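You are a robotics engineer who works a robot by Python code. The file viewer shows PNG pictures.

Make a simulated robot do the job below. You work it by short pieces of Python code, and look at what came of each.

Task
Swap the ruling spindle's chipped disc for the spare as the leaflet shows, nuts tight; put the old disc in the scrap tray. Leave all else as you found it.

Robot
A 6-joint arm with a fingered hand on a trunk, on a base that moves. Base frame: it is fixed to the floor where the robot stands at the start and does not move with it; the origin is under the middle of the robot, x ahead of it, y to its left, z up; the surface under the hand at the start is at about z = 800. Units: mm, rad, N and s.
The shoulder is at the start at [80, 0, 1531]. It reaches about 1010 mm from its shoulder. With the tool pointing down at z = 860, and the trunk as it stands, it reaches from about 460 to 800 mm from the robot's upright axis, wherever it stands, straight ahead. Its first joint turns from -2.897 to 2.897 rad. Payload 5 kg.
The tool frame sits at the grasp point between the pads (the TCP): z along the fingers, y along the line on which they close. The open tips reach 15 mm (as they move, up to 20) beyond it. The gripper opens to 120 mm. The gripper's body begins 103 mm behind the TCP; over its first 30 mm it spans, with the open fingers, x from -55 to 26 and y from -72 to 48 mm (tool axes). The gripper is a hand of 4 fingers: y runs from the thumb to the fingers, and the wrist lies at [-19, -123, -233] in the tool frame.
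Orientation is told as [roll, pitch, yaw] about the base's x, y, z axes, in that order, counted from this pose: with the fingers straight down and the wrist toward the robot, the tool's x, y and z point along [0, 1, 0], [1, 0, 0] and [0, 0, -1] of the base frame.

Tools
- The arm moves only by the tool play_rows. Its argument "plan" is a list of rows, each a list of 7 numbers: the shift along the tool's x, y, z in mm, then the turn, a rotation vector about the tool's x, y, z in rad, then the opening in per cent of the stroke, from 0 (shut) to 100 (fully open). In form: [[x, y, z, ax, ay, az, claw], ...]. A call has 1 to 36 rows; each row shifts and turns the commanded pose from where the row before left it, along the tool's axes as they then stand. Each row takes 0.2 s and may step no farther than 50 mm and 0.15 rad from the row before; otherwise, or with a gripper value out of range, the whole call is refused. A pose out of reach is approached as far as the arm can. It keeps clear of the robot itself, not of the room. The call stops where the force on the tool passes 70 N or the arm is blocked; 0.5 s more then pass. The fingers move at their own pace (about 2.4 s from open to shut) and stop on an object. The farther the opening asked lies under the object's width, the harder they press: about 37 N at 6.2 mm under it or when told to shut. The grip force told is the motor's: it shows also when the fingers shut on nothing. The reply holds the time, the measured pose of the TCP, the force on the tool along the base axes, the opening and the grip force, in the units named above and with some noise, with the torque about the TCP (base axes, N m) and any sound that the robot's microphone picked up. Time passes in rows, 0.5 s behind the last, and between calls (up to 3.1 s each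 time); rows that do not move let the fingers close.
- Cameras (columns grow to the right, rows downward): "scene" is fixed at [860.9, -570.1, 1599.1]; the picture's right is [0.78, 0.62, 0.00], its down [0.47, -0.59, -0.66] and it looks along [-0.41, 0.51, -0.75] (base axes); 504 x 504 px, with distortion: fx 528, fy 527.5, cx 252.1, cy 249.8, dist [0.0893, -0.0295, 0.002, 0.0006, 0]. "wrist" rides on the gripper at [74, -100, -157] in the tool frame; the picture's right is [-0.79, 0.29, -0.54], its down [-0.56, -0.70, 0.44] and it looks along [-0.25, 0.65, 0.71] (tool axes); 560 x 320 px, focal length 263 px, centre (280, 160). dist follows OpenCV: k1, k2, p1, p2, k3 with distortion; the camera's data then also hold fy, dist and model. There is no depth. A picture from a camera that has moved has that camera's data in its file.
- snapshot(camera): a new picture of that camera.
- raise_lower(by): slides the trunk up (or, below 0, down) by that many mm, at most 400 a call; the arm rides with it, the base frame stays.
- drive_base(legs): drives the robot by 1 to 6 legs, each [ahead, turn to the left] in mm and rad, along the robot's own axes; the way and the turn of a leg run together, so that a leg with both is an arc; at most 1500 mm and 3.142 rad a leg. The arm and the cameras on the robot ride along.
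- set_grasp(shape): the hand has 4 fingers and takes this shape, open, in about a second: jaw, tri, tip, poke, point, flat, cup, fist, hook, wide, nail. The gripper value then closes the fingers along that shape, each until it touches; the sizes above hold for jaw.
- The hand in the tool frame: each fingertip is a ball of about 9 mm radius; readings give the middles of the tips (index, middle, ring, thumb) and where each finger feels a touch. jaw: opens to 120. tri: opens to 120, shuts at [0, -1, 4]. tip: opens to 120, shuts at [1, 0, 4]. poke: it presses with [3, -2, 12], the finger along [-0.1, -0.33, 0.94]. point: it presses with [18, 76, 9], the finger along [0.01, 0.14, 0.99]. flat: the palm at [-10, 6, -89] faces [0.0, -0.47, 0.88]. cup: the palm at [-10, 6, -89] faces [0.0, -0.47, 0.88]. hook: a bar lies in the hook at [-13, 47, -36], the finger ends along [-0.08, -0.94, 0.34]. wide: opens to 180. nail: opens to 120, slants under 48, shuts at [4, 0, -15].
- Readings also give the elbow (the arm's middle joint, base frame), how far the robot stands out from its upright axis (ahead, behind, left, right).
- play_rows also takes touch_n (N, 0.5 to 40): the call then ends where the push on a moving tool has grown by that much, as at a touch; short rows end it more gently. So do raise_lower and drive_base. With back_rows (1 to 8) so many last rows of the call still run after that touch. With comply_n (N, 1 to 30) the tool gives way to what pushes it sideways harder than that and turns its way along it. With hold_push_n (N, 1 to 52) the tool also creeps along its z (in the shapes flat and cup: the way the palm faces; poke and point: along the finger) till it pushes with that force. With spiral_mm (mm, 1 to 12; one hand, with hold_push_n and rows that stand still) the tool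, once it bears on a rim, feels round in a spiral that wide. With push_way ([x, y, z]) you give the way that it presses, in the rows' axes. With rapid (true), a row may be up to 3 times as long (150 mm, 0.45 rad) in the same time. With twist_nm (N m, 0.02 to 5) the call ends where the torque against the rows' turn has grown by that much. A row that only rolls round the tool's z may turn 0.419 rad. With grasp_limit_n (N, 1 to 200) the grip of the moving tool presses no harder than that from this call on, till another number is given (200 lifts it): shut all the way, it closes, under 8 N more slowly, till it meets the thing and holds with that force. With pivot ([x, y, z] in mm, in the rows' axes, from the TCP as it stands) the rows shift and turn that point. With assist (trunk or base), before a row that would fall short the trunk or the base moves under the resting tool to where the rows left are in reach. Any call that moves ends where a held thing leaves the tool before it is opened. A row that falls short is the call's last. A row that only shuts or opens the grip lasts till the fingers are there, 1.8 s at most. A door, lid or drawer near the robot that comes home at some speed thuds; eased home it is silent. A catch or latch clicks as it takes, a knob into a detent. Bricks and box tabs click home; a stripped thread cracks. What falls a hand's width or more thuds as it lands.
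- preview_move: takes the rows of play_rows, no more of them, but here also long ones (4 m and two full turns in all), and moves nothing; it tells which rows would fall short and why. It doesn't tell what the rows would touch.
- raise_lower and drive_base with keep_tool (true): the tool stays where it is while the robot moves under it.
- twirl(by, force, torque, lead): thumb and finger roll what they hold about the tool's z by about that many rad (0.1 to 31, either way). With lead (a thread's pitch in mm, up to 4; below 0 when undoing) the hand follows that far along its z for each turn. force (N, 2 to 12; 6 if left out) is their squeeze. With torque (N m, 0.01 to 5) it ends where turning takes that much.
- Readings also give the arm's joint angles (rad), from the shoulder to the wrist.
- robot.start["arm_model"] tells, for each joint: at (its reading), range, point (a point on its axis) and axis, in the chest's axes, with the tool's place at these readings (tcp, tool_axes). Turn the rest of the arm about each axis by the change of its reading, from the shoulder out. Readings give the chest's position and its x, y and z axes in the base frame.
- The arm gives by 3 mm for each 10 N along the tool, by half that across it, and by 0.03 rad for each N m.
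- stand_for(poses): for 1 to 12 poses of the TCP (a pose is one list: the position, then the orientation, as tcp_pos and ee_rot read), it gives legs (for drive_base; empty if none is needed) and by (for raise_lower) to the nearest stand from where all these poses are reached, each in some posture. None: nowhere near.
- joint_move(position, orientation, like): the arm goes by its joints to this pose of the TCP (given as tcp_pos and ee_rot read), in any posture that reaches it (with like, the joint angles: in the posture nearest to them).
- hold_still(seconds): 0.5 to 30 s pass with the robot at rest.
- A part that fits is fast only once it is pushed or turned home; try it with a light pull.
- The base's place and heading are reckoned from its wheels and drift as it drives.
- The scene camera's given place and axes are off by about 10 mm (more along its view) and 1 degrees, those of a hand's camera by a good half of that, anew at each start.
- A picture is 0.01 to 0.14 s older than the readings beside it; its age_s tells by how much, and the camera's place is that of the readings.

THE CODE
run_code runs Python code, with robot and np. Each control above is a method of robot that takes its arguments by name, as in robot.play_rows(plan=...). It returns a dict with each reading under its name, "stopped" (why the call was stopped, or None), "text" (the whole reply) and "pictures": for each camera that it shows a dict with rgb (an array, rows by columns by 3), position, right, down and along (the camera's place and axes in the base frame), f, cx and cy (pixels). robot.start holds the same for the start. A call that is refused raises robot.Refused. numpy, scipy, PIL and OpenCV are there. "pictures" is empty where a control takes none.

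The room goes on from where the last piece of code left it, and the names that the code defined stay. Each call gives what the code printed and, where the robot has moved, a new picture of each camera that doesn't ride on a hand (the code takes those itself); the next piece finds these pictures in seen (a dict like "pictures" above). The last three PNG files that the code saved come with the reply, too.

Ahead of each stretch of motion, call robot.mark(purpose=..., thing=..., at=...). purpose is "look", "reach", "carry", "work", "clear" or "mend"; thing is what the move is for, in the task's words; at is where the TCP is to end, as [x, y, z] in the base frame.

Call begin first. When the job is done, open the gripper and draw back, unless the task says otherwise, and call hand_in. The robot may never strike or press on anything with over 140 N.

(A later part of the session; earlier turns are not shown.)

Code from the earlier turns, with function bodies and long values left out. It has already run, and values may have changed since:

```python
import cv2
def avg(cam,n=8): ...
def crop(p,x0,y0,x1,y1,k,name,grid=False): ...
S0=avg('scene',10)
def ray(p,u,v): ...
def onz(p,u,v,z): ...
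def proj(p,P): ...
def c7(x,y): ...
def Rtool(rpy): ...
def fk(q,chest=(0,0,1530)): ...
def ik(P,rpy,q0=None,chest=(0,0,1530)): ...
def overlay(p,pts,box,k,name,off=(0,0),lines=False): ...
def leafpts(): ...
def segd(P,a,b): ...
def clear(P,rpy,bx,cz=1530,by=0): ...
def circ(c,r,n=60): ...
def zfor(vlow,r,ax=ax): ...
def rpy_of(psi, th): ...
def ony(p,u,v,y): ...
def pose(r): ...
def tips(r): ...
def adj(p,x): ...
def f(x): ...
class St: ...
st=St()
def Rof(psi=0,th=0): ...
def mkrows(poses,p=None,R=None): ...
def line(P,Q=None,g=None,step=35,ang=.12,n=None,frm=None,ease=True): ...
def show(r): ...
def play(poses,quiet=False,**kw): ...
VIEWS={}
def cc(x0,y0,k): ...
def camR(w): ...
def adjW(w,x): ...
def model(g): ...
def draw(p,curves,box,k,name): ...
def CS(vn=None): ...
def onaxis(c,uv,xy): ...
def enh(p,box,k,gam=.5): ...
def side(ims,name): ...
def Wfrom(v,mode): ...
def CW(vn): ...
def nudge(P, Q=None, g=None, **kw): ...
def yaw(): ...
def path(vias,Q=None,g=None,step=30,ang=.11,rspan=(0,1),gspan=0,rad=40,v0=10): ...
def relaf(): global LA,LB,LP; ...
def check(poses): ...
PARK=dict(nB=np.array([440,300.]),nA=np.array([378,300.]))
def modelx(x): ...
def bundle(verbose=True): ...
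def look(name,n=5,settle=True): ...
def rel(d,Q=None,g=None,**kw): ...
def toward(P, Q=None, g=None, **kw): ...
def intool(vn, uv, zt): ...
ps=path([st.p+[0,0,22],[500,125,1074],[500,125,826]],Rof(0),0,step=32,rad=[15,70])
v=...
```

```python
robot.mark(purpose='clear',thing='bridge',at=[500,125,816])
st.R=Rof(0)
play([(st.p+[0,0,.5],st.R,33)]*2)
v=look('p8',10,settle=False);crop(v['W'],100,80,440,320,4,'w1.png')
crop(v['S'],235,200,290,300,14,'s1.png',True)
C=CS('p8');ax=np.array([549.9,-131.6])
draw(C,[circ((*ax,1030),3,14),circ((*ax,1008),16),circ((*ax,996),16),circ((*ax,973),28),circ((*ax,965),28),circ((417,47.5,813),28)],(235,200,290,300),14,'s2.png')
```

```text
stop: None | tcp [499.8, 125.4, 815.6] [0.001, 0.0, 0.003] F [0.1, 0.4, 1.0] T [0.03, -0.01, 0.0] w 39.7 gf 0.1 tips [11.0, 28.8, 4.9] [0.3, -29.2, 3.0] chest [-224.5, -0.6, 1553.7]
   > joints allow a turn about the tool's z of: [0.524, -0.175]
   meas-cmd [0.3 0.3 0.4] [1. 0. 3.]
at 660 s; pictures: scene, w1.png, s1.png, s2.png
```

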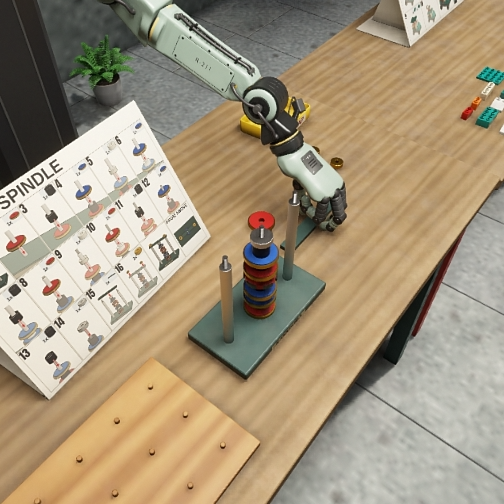

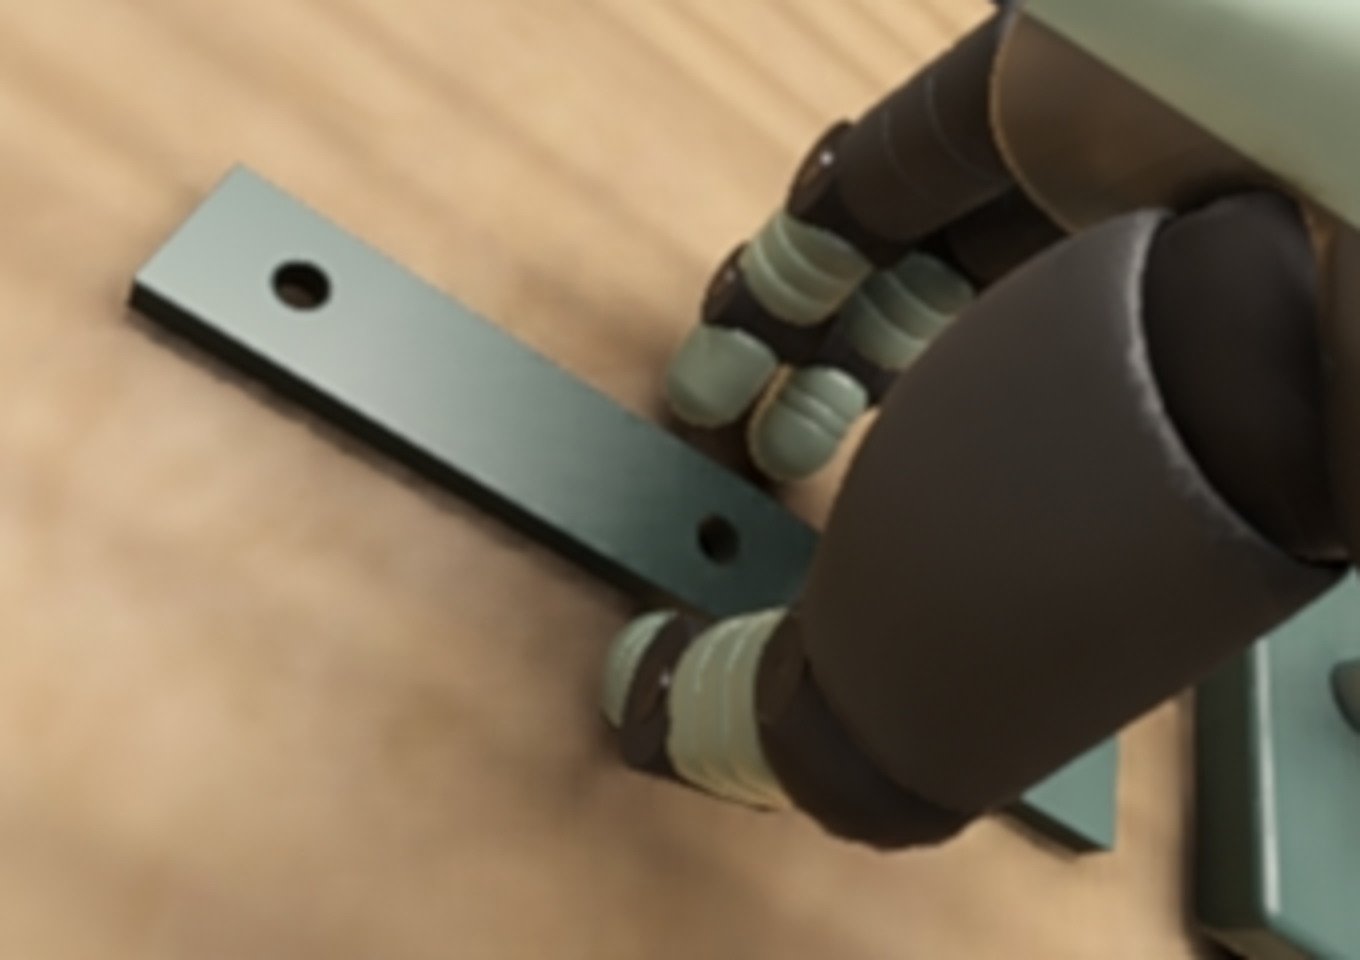

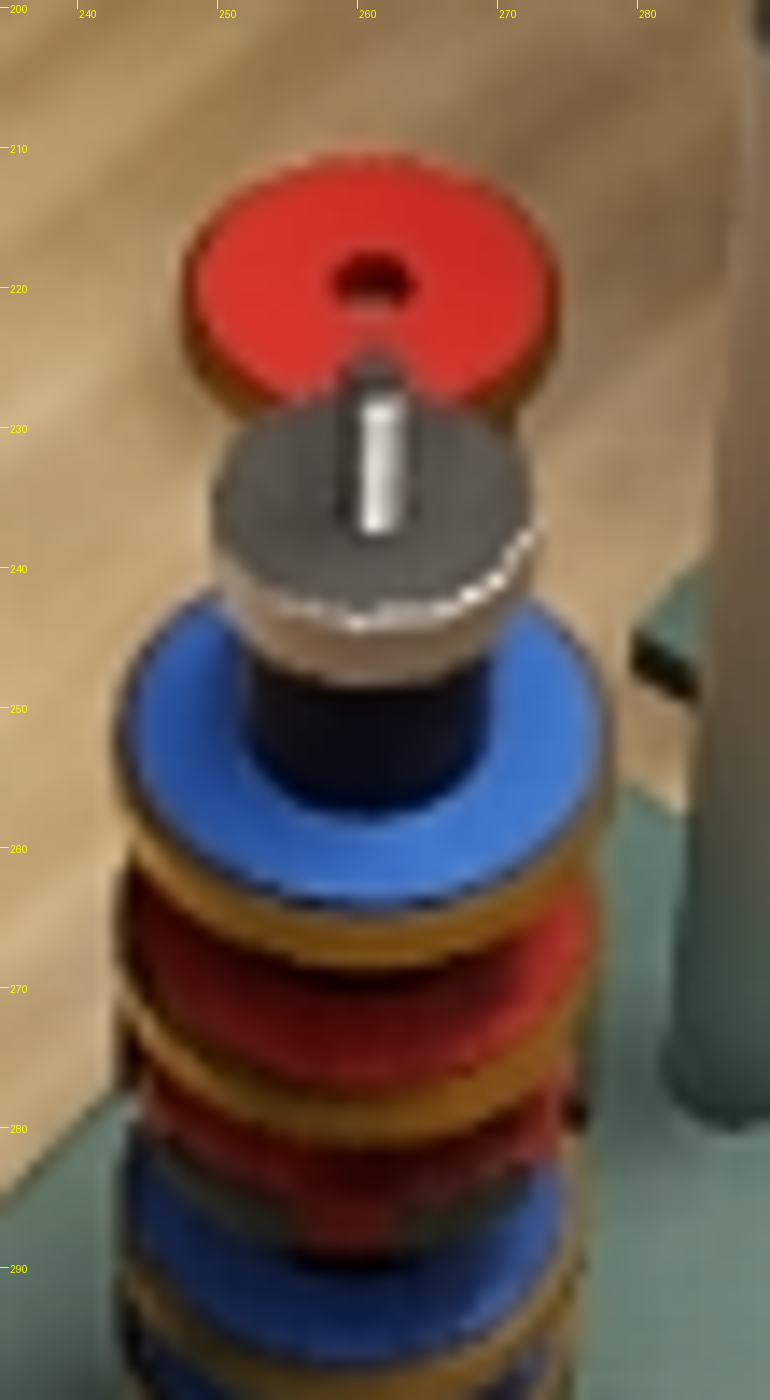

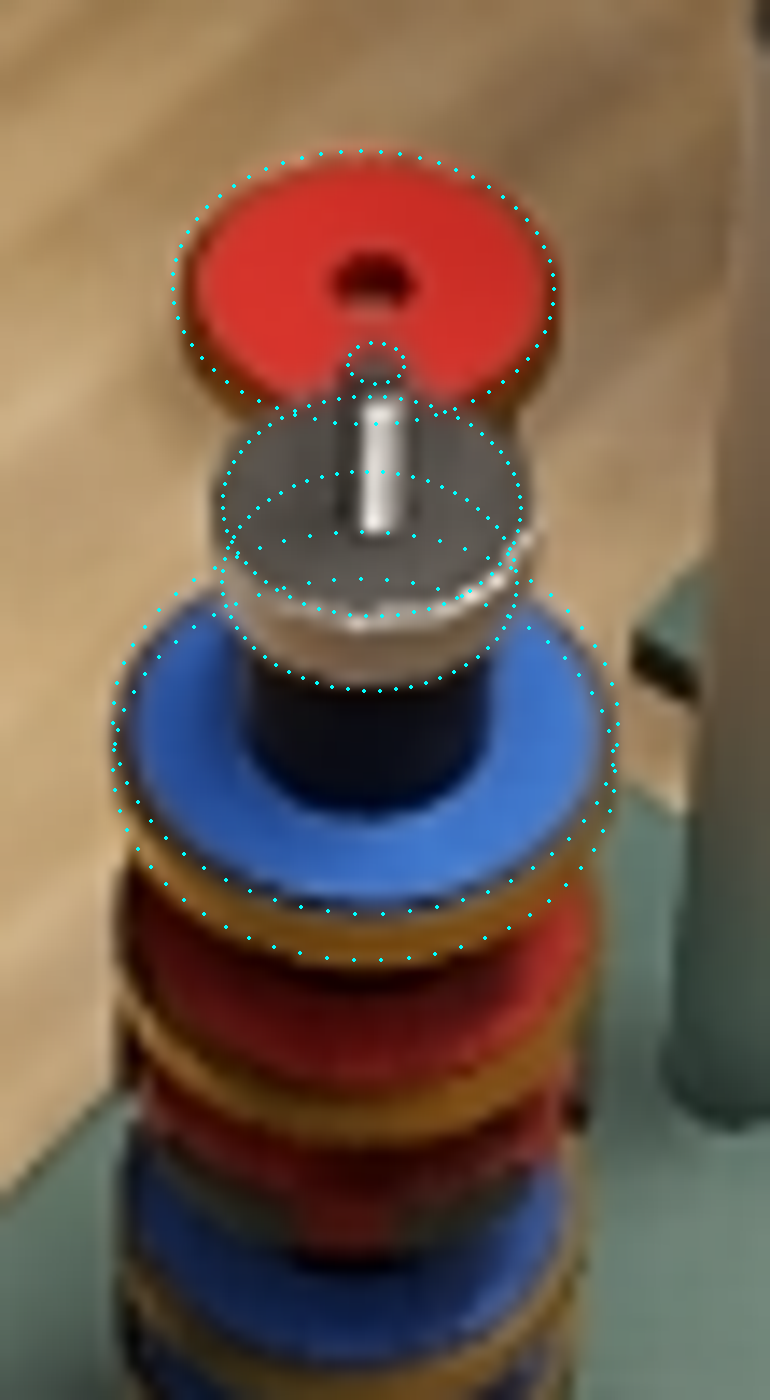

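```python
def toolpt(vn,uv,xt):
    v=VIEWS[vn];p,R=pose(v['r']);o,d=ray(CS(),*uv);o=R.T@(o-p);d=R.T@d;return o+d*(xt-o[0])/d[0]
c10=cc(250,150,10)
print('v5',toolpt('v5',c10(485,355),-38),toolpt('v5',c10(720,390),-42),toolpt('v5',c10(467,203),-33))
print('v6',toolpt('v6',c10(485,280),-38),toolpt('v6',c10(685,355),-42),toolpt('v6',c10(530,120),-33),VIEWS['v6']['r']['fingertips'])
print('v4',toolpt('v4',c10(250,245),-40),toolpt('v4',c10(400,415),-44),VIEWS['v4']['r']['fingertips'])
print('v1',toolpt('v1',cc(220,0,6)(658,735),-40),toolpt('v1',cc(220,0,6)(775,820),-44))
robot.mark(purpose='reach',thing='spindle nut',at=[550,-131,1007])
play(path([[500,125,1000]],None,55,gspan=.25,step=45),quiet=True)
r=robot.set_grasp(shape='tip');st.r=r;st.g=100
ps=path([[505,110,1080],[*ax,1080],[*ax,1045]],Rof(-.2),42,step=40,rspan=(0,.7),rad=[60,25])
if check(ps):
    play(ps);v=look('c1');show(st.r);print(st.r['fingertips'])
    draw(CW('c1'),[circ((*ax,1029),3.5,14),circ((*ax,1007),17),circ((*ax,997),17),circ((*ax,973),28)],(190,160,330,300),7,'w1.png')
```

```text
v5 [-38.   -4.1 -42.5] [-42.    29.6  -37.23] [-33.    -7.68 -66.29]
v6 [-38.    -9.28 -55.65] [-42.    20.16 -40.61] [-33.    -3.59 -79.32] [[1.0, 22.3, 4.8], [-11.1, -3.5, -68.8], [-33.9, -5.7, -77.2], [-0.5, -25.7, 3.7]]
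v4 [-40.   -12.19 -53.48] [-44.    17.82 -40.51] [[1.1, 22.0, 4.7], [-11.2, -4.8, -67.5], [-32.6, -7.3, -75.0], [-0.1, -20.9, 3.3]]
v1 [-40.    -4.77 -42.64] [-44.    27.64 -37.93]
12 rows; leaflet clearance 150 ik 0.0 every row is in reach
stop: None | tcp [552.5, -132.4, 1045.3] [-0.001, -0.002, -0.197] F [-0.4, -0.4, 0.1] T [-0.02, -0.01, -0.01] w 51.5 gf 0.1 tips [0.1, 34.6, 5.1] [-0.4, -35.3, 2.8] chest [-224.5, -0.6, 1553.7]
   > joints allow a turn about the tool's z of: [1.396, -1.222]
   meas-cmd [ 2.6 -0.8  0.3] [-1.37 -1.76  3.  ]
stop: None | tcp [552.6, -132.3, 1045.6] [-0.003, -0.001, -0.197] F [0.3, 0.5, 1.1] T [-0.02, 0.0, 0.0] w 51.5 gf 0.1 tips [0.1, 34.6, 5.1] [-0.4, -35.3, 2.8] chest [-224.5, -0.7, 1553.7]
   > mean force: [0.0, 0.34, -0.06]
[[0.1, 34.6, 5.1], [-11.8, -4.7, -55.6], [-32.6, -8.3, -65.1], [-0.4, -35.3, 2.8]]
at 666 s; pictures: scene, w1.png
```

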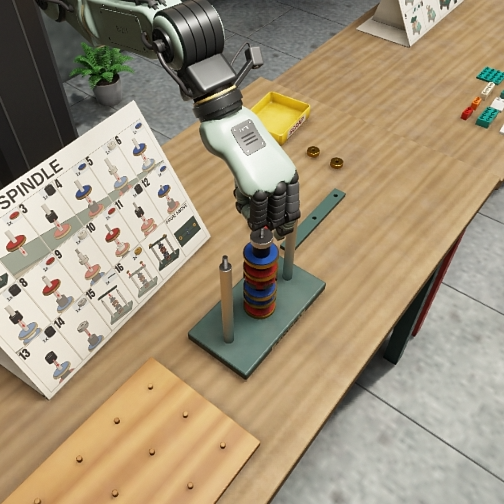

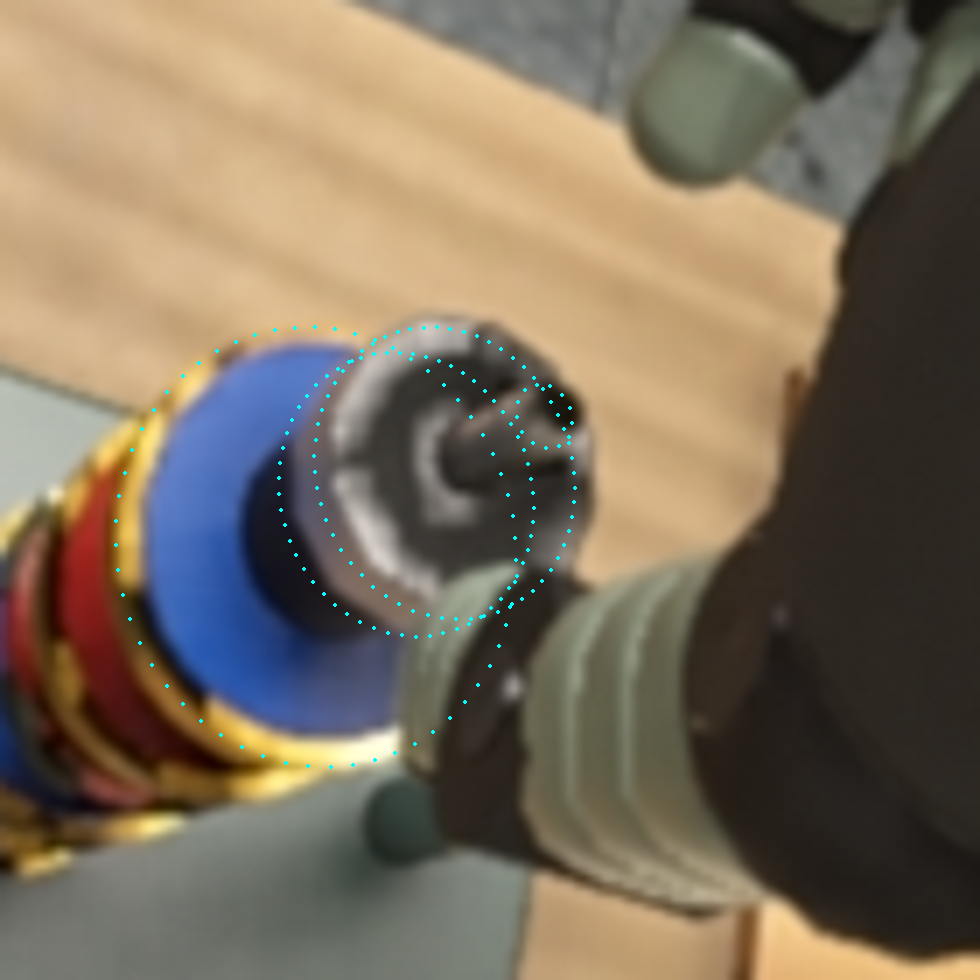

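```python
print(toolpt('v1',cc(220,0,6)(872,808),-21),intool('c1',cc(190,160,7)(462,466),38.5))
def tstep(dx,dy,dz_world=0): return st.R@np.array([dx,dy,0])+np.array([0,0,dz_world])
r=play(rel(tstep(-.7,0,-37.3),None,38,step=8),touch_n=5)
r=play(rel([0,0,0],None,0,n=1),grasp_limit_n=10)
v=look('c2');show(st.r);print(st.r['fingertips'])
crop(v['W'],220,150,340,270,8,'w1.png',True);crop(v['S'],225,195,305,275,10,'s1.png',True)
```

```text
[-21.    38.52 -32.53] [-0.94 -1.83 38.5 ]
stop: None | tcp [550.1, -134.0, 1007.4] [-0.001, -0.001, -0.197] F [0.3, -0.1, 0.0] T [-0.01, -0.03, 0.02] w 46.5 gf 0.0 tips [-0.4, 32.6, 4.4] [-0.5, -33.4, 2.5] chest [-224.5, -0.8, 1553.7]
   > joints allow a turn about the tool's z of: [1.396, -1.047]
   meas-cmd [ 0.34 -1.71 -0.3 ] [-1.18 -0.78  3.  ]
stop: None | tcp [550.0, -133.9, 1007.6] [-0.002, -0.001, -0.193] F [1.4, 0.3, -0.1] T [0.01, -0.01, 0.0] w 31.5 gf 5.0 tips [1.2, 22.4, 5.4] [0.2, -27.1, 3.4] chest [-224.4, -0.8, 1553.7]
   > mean force: [0.21, -0.1, 0.09]
   > touch: [[-0.1, 16.3, 6.1], -, -, [0.7, -19.3, 3.1]]
   > joints allow a turn about the tool's z of: [1.396, -1.047]
   meas-cmd [ 0.24 -1.61 -0.1 ] [-2.16 -0.59  7.  ]
stop: None | tcp [549.8, -133.9, 1007.6] [-0.002, -0.001, -0.193] F [0.1, 0.5, -0.5] T [0.0, -0.03, 0.02] w 31.3 gf 6.8 tips [1.2, 22.4, 5.4] [0.2, -27.1, 3.4] chest [-224.5, -0.8, 1553.7]
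   > mean force: [0.01, 0.02, 0.06]
   > touch: [[-0.3, 16.7, 5.1], -, -, [1.3, -19.2, 2.4]]
[[1.2, 22.4, 5.4], [-11.0, -5.1, -66.9], [-33.5, -6.4, -75.1], [0.2, -27.1, 3.4]]
at 670 s; pictures: scene, w1.png, s1.png
```

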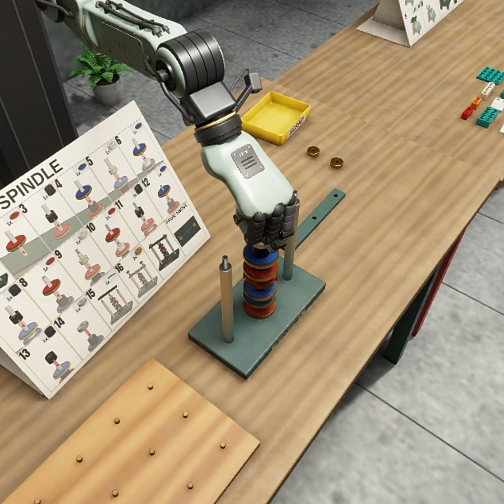

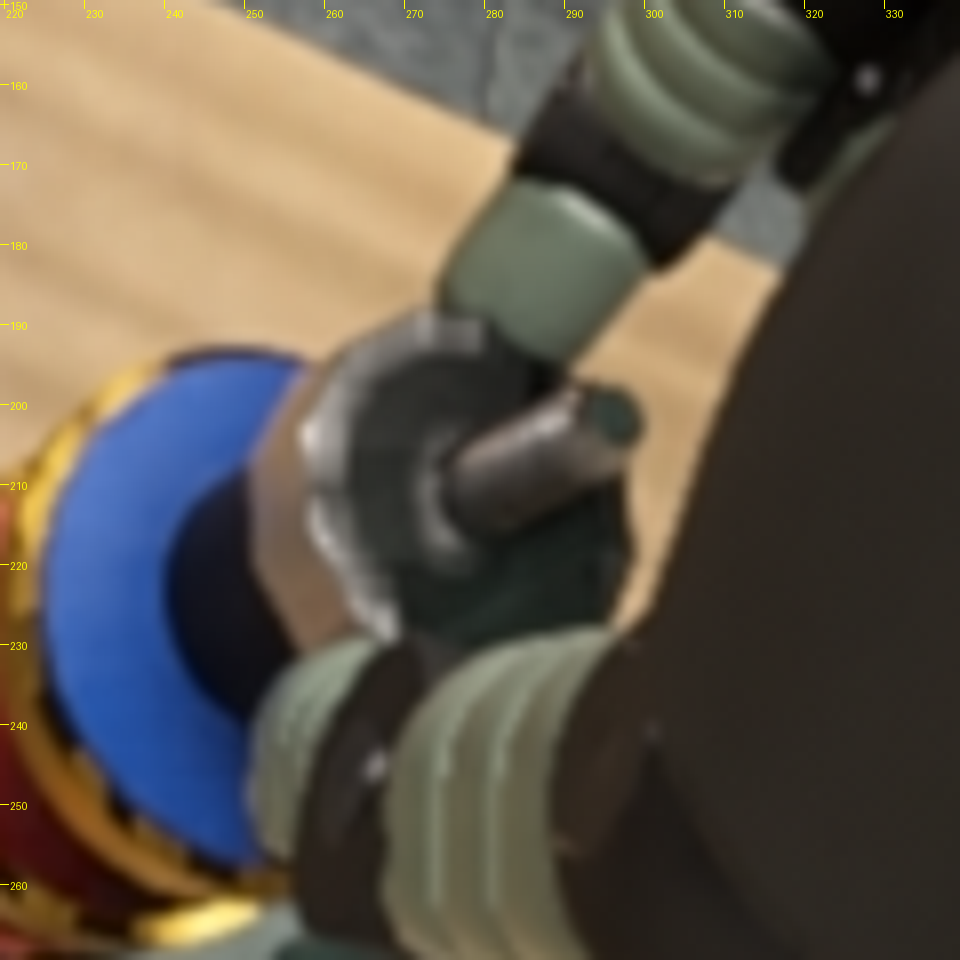

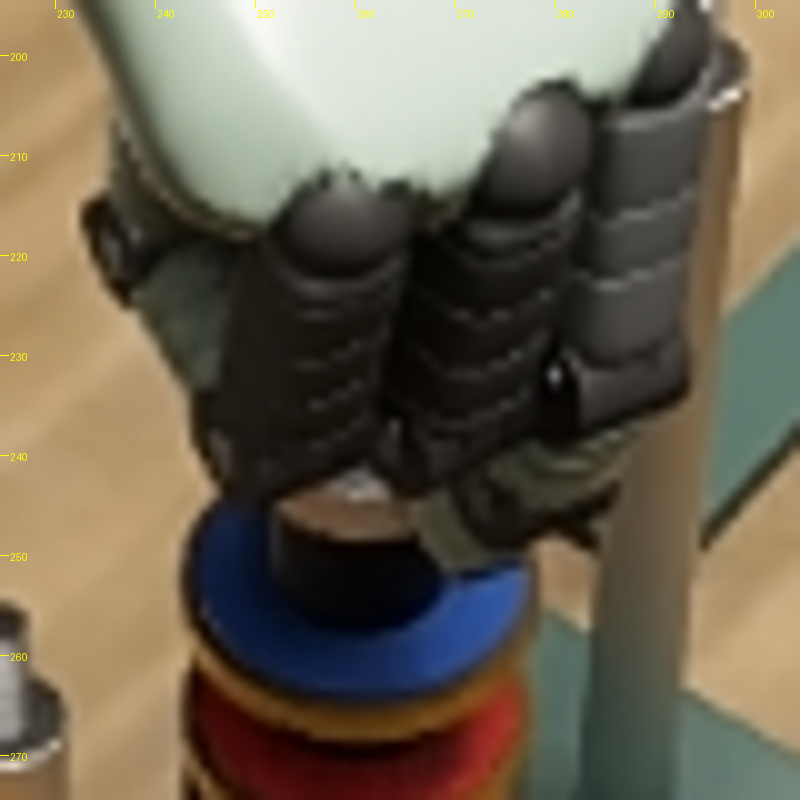

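```python
print(intool('c2',cc(220,150,8)(478,492),0.6),intool('c2',cc(220,150,8)(612,415),-21.4))
robot.mark(purpose='work',thing='spindle nut',at=[550,-132,1013])
play(rel(tstep(.6,-1.4),None,0,n=1),grasp_limit_n=12)
r=robot.twirl(by=-25,force=10,lead=-1.0);show(r);st.r=r;print(r['t'])
v=look('c3',settle=False)
side([enh(VIEWS['p8']['S'],(241,218,281,262),14,.7),enh(v['S'],(241,218,281,262),14,.7)],'cmp.png');crop(v['W'],220,150,340,270,8,'w1.png',True)
```

```text
[ 0.16 -1.32  0.6 ] [  0.85  -2.12 -21.4 ]
stop: None | tcp [551.5, -132.3, 1007.7] [-0.002, -0.003, -0.193] F [1.0, -1.3, 0.8] T [-0.02, -0.05, 0.02] w 29.3 gf 9.2 tips [1.2, 22.4, 5.4] [-1.2, -26.4, 3.5] chest [-224.3, -1.2, 1553.7]
   > touch: [[0.6, 16.7, 4.3], -, -, [1.4, -17.9, 3.1]]
   > joints allow a turn about the tool's z of: [1.396, -1.047]
   meas-cmd [ 2.99 -0.88  0.  ] [-2.55 -2.55  7.  ]
stop: None | tcp [551.3, -131.8, 1008.2] [-0.008, -0.002, 0.5] F [-0.3, -0.2, -0.4] T [0.0, 0.0, -0.01] w 41.3 gf 0.0 tips [-0.3, 30.2, 5.0] [1.0, -31.5, 4.2] chest [-224.5, -0.8, 1553.7]
   > mean force: [-0.53, -0.26, 0.09]
   > fingers rolled: -4.887
   > strokes: 6
737.1
at 737 s; pictures: scene, cmp.png, w1.png
```

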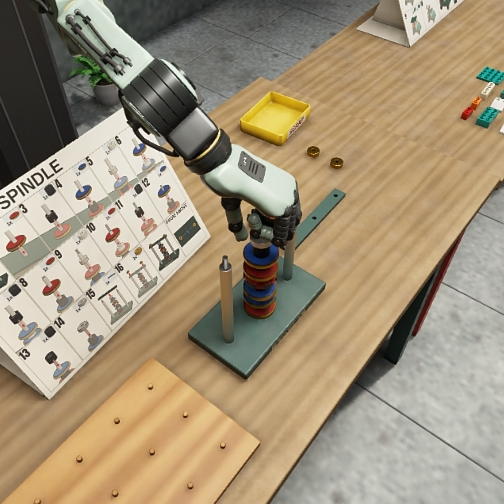

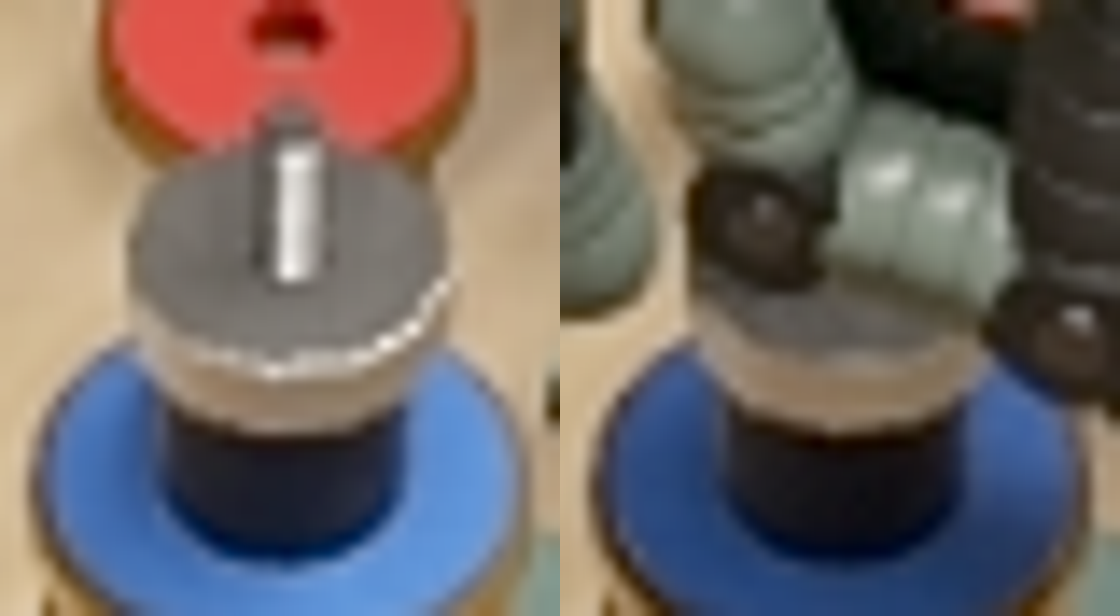

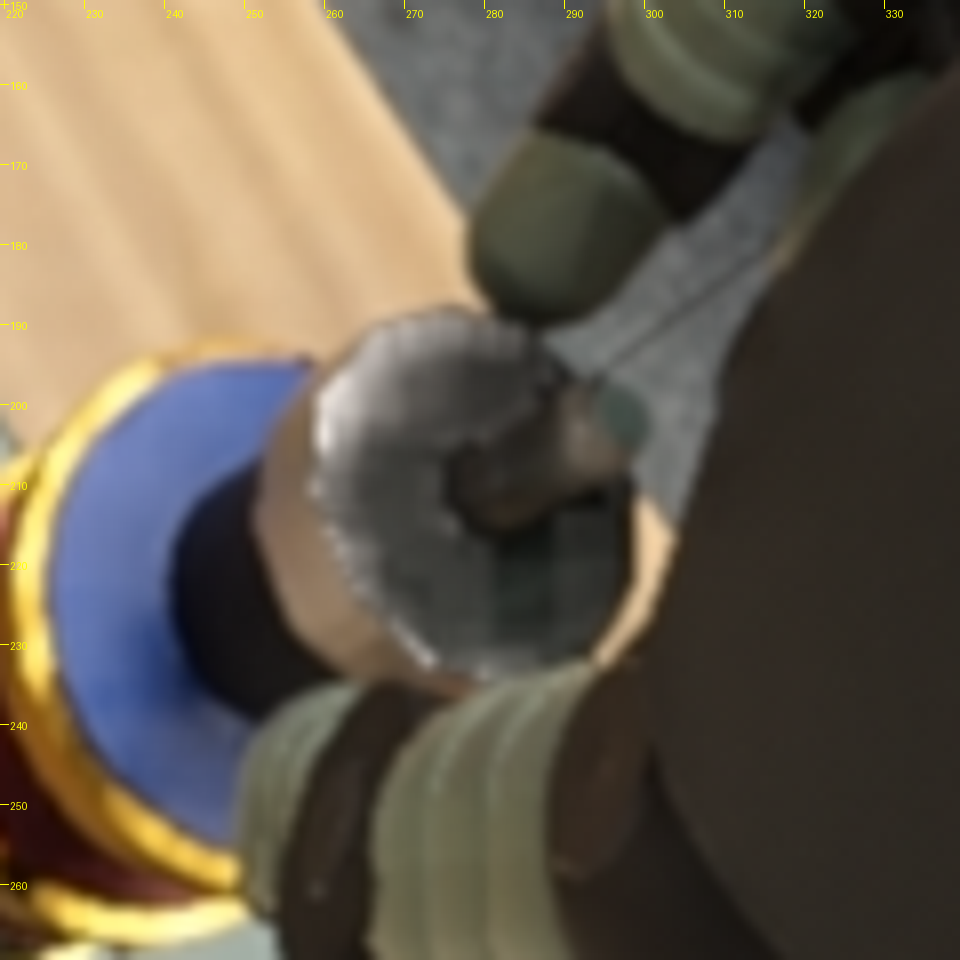

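```python
for i in range(2):
    r=robot.twirl(by=-25,force=8,lead=-1.25);show(r);st.r=r;print(r['t'])
    if r['stopped']: break
v=look('c4',settle=False)
side([enh(VIEWS['p8']['S'],(241,218,281,262),14,.7),enh(v['S'],(241,218,281,262),14,.7)],'cmp.png');crop(v['W'],220,150,340,270,8,'w1.png',True)
```

```text
stop: None | tcp [551.2, -133.2, 1009.3] [-0.019, 0.007, 0.489] F [0.2, -0.1, 0.5] T [-0.02, -0.03, -0.03] w 38.5 gf 0.2 tips [-0.1, 29.5, 4.8] [1.0, -31.5, 4.2] chest [-224.5, -0.8, 1553.7]
   > mean force: [-0.06, 0.26, -0.31]
   > fingers rolled: -6.283
   > strokes: 6
808.1
stop: None | tcp [551.8, -131.6, 1008.8] [-0.016, -0.004, 0.482] F [0.3, -0.4, -0.6] T [0.0, 0.04, 0.02] w 40.0 gf 0.2 tips [-0.1, 30.0, 4.7] [1.0, -31.5, 4.2] chest [-224.5, -0.8, 1553.7]
   > mean force: [-0.1, 0.11, 0.13]
   > fingers rolled: -6.283
   > strokes: 6
879.6
at 880 s; pictures: scene, cmp.png, w1.png
```

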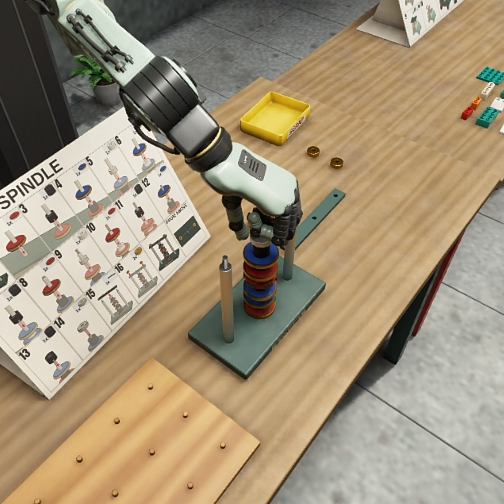

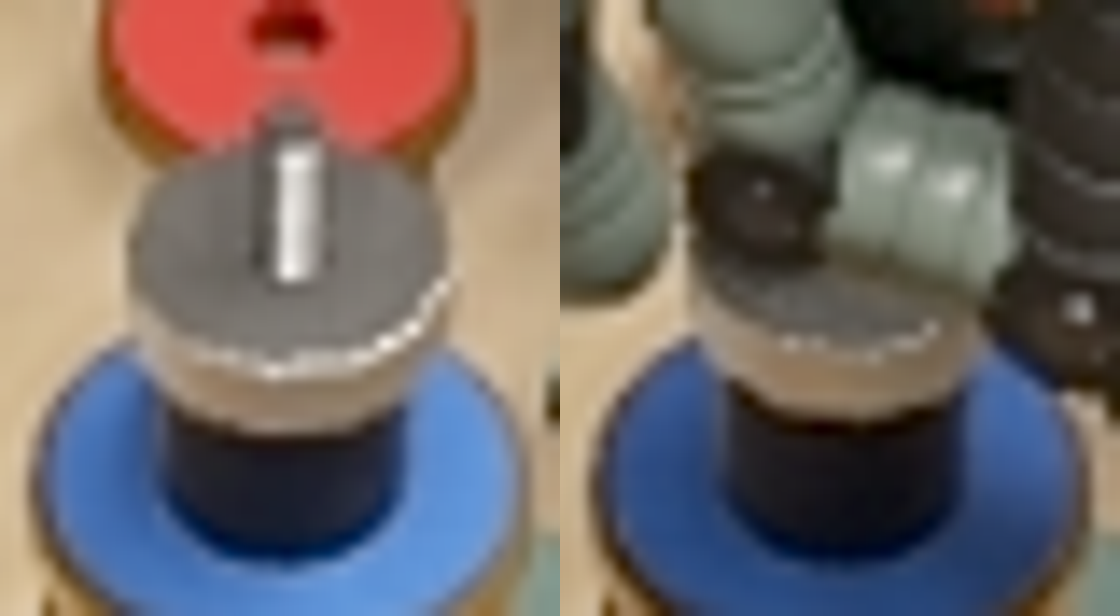

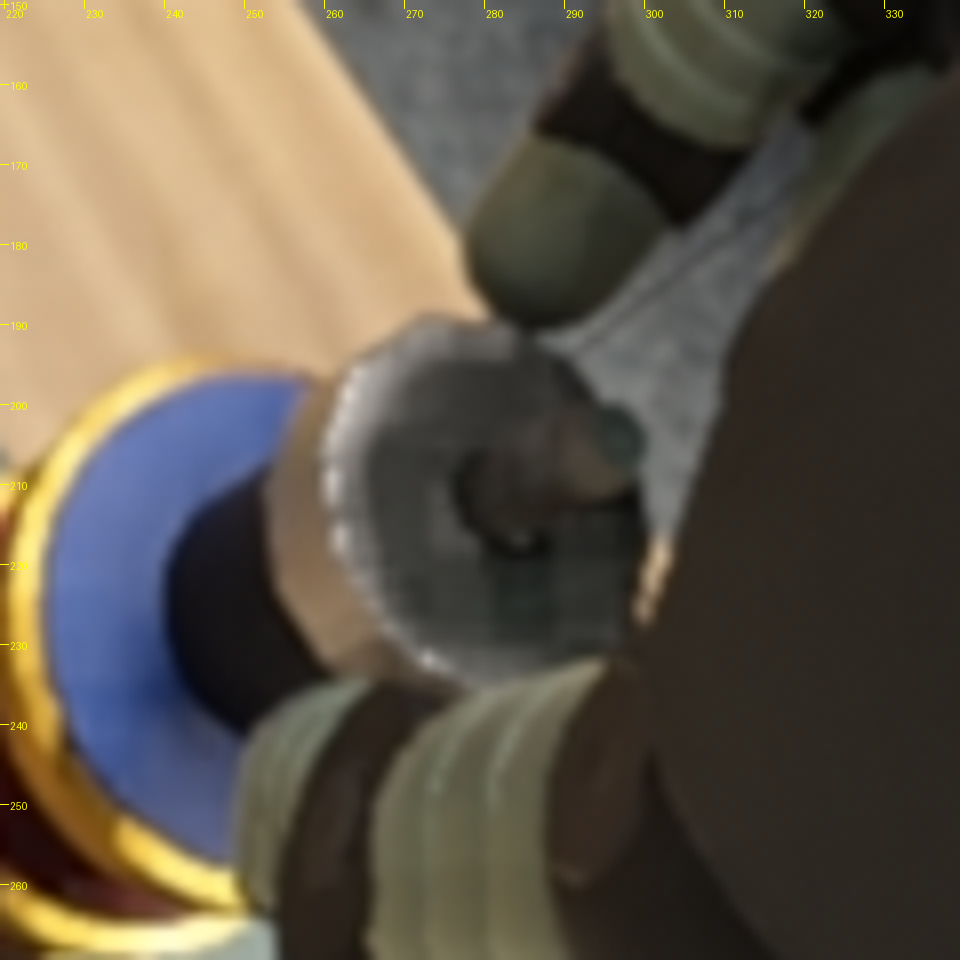

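```python
for i in range(2):
    r=robot.twirl(by=-25,force=8,lead=-1.25);show(r);st.r=r;print(r['t'])
    if r['stopped']: break
v=look('c5',settle=False)
side([enh(VIEWS['p8']['S'],(241,218,281,262),14,.7),enh(v['S'],(241,218,281,262),14,.7)],'cmp.png');crop(v['W'],220,150,340,270,8,'w1.png',True)
```

```text
stop: None | tcp [549.4, -133.5, 1010.6] [-0.003, -0.007, 0.47] F [-0.1, 0.3, 0.5] T [0.02, -0.01, -0.01] w 37.0 gf 0.0 tips [1.0, 28.4, 5.3] [0.4, -29.1, 4.3] chest [-224.5, -0.8, 1553.7]
   > mean force: [-0.04, 0.04, -0.25]
   > fingers rolled: -6.283
   > strokes: 6
950.6
stop: it turns too hard, or the strokes slip, at about 0.40 N m | tcp [550.3, -111.6, 1013.8] [-0.017, -0.013, 0.361] F [0.4, -0.7, -0.3] T [-0.02, 0.0, 0.02] w 42.8 gf 0.0 tips [-0.2, 30.2, 4.9] [0.4, -30.7, 3.3] chest [-224.4, -0.6, 1553.7]
   > mean force: [-0.11, 1.17, 0.05]
   > fingers rolled: -4.939
   > strokes: 8
   > stopped: it turns too hard, or the strokes slip, at about 0.40 N m
1035.7
at 1036 s; pictures: scene, cmp.png, w1.png
```

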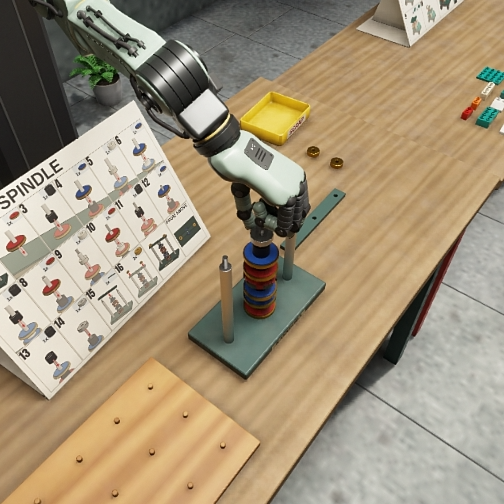

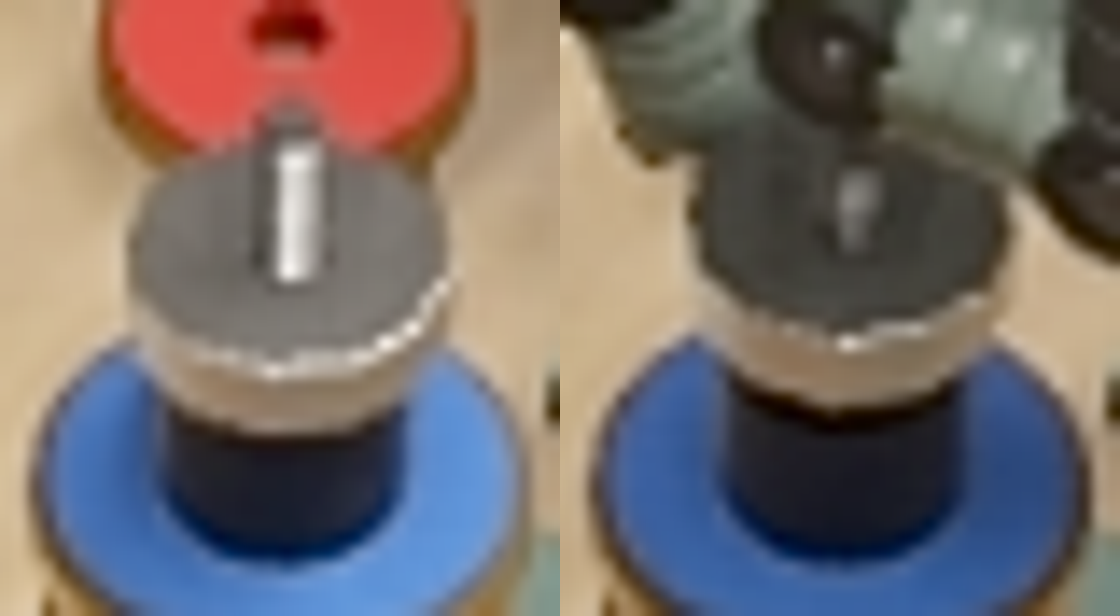

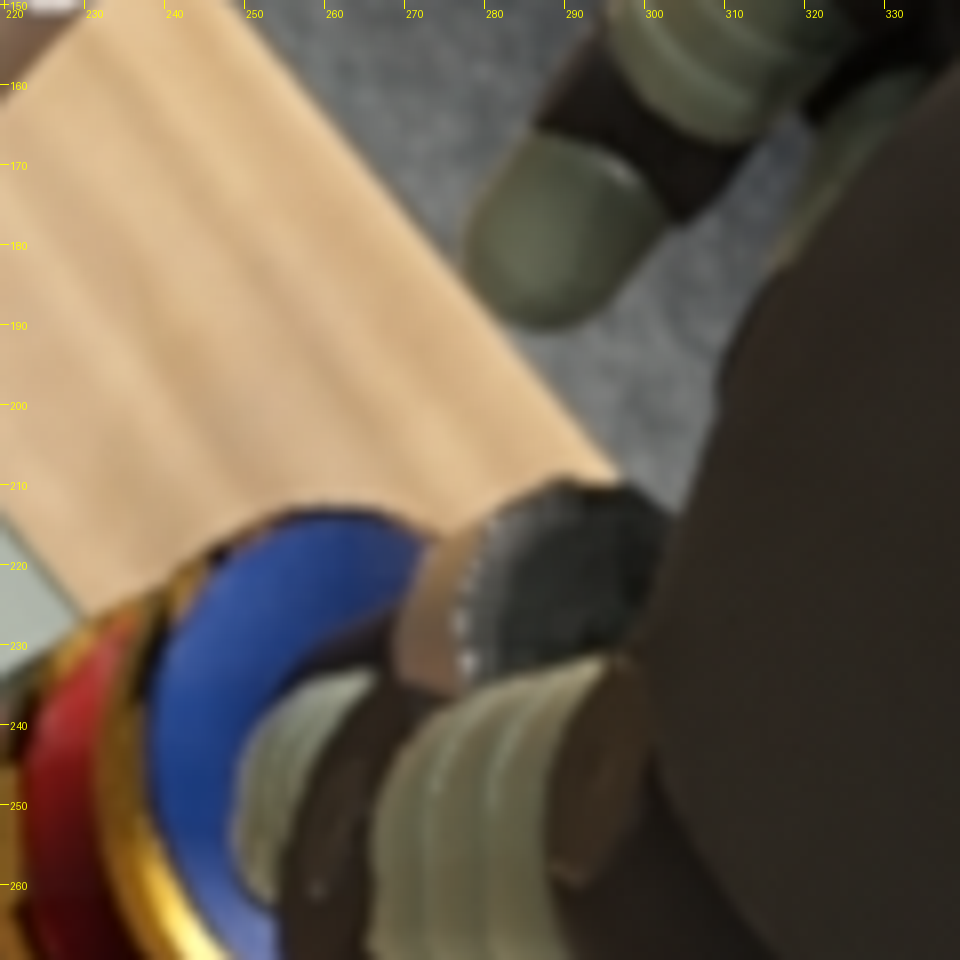

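```python
def shift(a,b,box):
    x0,y0,x1,y1=box;A=cv2.cvtColor(a['rgb'],cv2.COLOR_RGB2GRAY)[y0:y1,x0:x1].astype(np.float32);B=cv2.cvtColor(b['rgb'],cv2.COLOR_RGB2GRAY)[y0:y1,x0:x1].astype(np.float32)
    w=np.eye(2,3,dtype=np.float32);cc_,w=cv2.findTransformECC(A,B,w,cv2.MOTION_TRANSLATION,(3,100,1e-6),None,1);return w[:,2].round(2),round(cc_,3)
for box in [(180,320,215,350),(232,355,265,385),(305,272,335,300),(30,370,70,405)]: print(shift(S0,v['S'],box))
st.p,st.R=pose(st.r);st.g=36
robot.mark(purpose='mend',thing='spindle nut',at=[550,-132,1011])
play([(st.p,st.R,45)]+line([550.2,-131.8,1010.5],Rof(.2),45,step=7))
v=look('c6');show(st.r)
side([enh(VIEWS['p8']['S'],(241,218,281,262),14,.7),enh(v['S'],(241,218,281,262),14,.7)],'cmp.png');crop(v['W'],220,150,340,270,8,'w1.png',True)
```

```text
(array([ 0.  , -0.06], dtype=float32), 0.98)
(array([0.06, 0.04], dtype=float32), 0.994)
(array([0.02, 0.  ], dtype=float32), 0.993)
(array([-0.01,  0.  ], dtype=float32), 1.0)
stop: None | tcp [549.9, -134.0, 1011.8] [-0.002, -0.005, 0.2] F [0.8, 0.1, -0.5] T [0.01, 0.0, -0.03] w 52.9 gf 0.1 tips [0.4, 36.4, 4.7] [-0.2, -36.6, 3.5] chest [-224.6, -0.8, 1553.7]
   > joints allow a turn about the tool's z of: [1.745, -0.698]
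   meas-cmd [-0.3 -2.2  1.3] [-0.97 -5.3  -0.01]
stop: None | tcp [549.9, -133.9, 1011.9] [-0.002, -0.003, 0.2] F [-0.8, 0.0, 0.5] T [-0.01, -0.01, 0.02] w 52.9 gf 0.1 tips [0.4, 36.4, 4.7] [-0.2, -36.6, 3.5] chest [-224.6, -0.8, 1553.7]
   > mean force: [0.14, 0.18, -0.09]
at 1038 s; pictures: scene, cmp.png, w1.png
```

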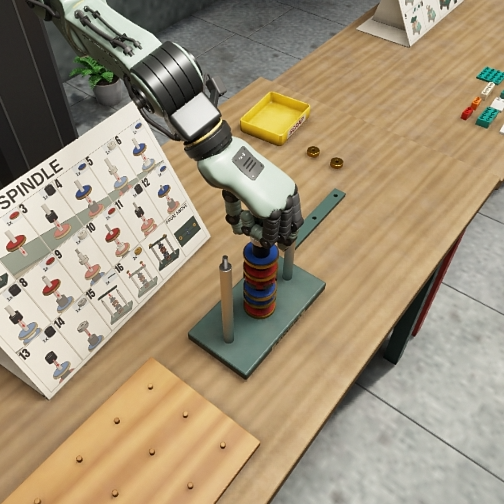

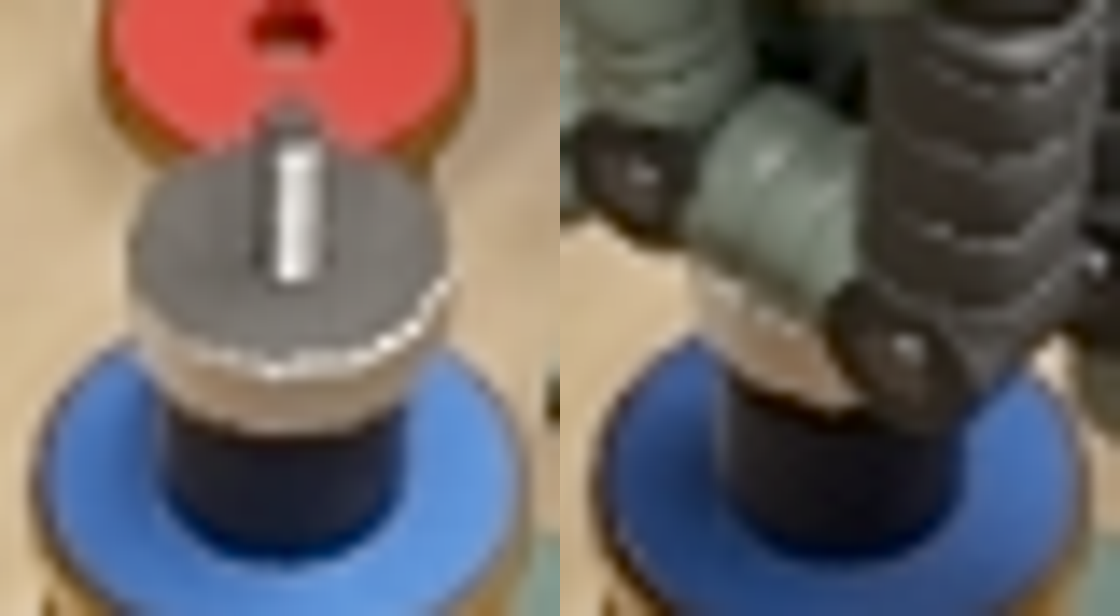

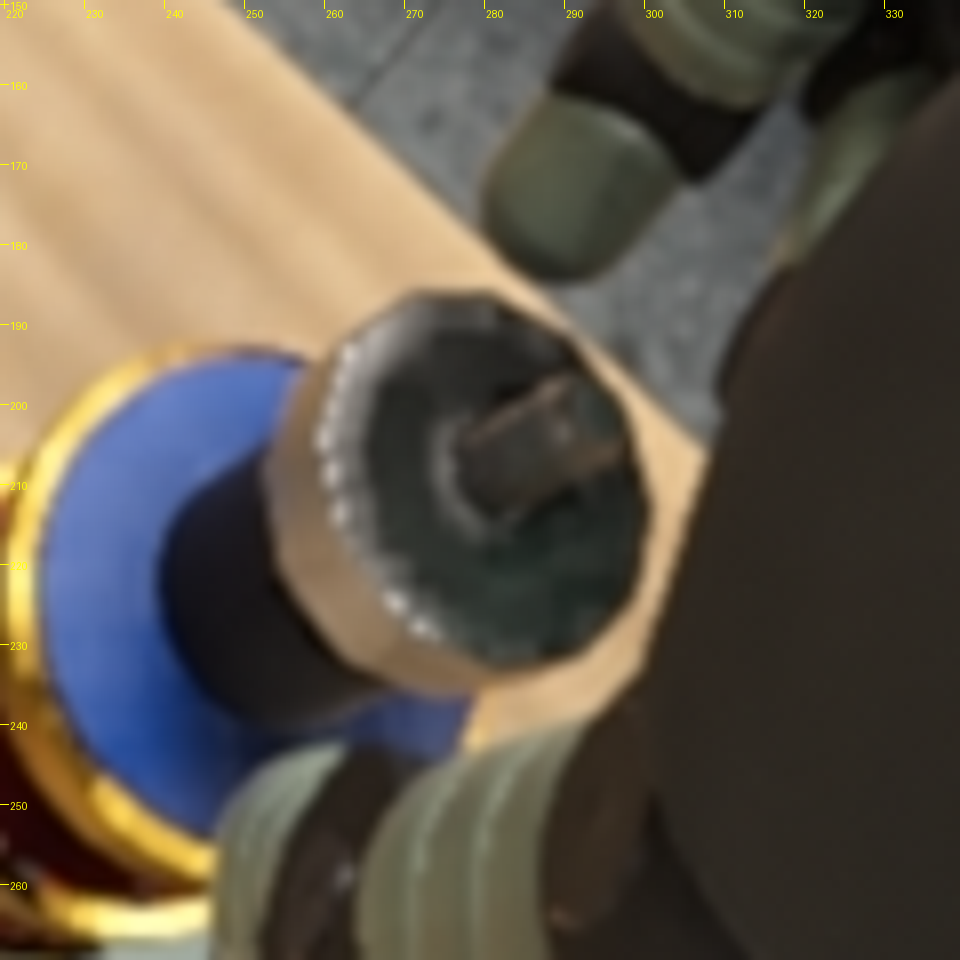

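```python
print(intool('c6',cc(220,150,8)(485,476),0.6))
play(rel([0,0,-1],None,45,n=1)+[(st.p+[0,0,-1],st.R,0)]*5,grasp_limit_n=10)
r=play(rel([0,0,7],step=1),touch_n=4)
v=look('c7');show(st.r)
side([enh(VIEWS['c6']['S'],(241,218,281,262),14,.7),enh(v['S'],(241,218,281,262),14,.7)],'cmp.png');crop(v['W'],220,150,340,270,8,'w1.png',True)
```

```text
[0.04 0.49 0.6 ]
stop: None | tcp [550.4, -134.7, 1009.9] [-0.002, -0.003, 0.2] F [-0.2, -0.6, -0.7] T [0.0, -0.02, -0.04] w 32.4 gf 9.9 tips [1.0, 24.4, 4.0] [0.2, -26.3, 3.3] chest [-224.5, -1.0, 1553.7]
   > mean force: [0.19, -0.83, 0.1]
   > touch: [[3.4, 17.4, 4.8], -, -, [1.6, -17.6, 3.4]]
   > joints allow a turn about the tool's z of: [1.745, -0.698]
   meas-cmd [ 0.2 -2.9  0.4] [-1.36 -3.34 -0.  ]
stop: stopped in row 4: the force on the tool changed by as much as was asked; the commanded pose now lies on the row's line, as far along as the tool got | tcp [550.3, -134.6, 1010.1] [-0.002, -0.003, 0.2] F [-0.8, -1.1, -0.6] T [-0.01, 0.03, -0.05] w 32.4 gf 10.2 tips [1.0, 24.4, 4.0] [0.2, -26.3, 3.3] chest [-224.4, -0.7, 1554.0]
   > touch: [[2.8, 17.9, 4.2], -, -, [1.3, -18.1, 2.6]]
   > joints allow a turn about the tool's z of: [1.745, -0.698]
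   > stopped in row 4: the force on the tool changed by as much as was asked; the commanded pose now lies on the row's line, as far along as the tool got
   meas-cmd [0. 0. 0.] [0. 0. 0.]
stop: None | tcp [550.2, -134.6, 1010.2] [-0.002, -0.003, 0.2] F [0.5, -1.4, -0.2] T [-0.03, 0.0, -0.02] w 32.4 gf 10.5 tips [1.0, 24.4, 4.0] [0.2, -26.3, 3.3] chest [-224.6, -0.6, 1554.0]
   > mean force: [-0.31, -1.76, -0.15]
   > touch: [[2.5, 18.4, 4.2], -, -, [0.4, -17.7, 3.3]]
at 1042 s; pictures: scene, cmp.png, w1.png
```

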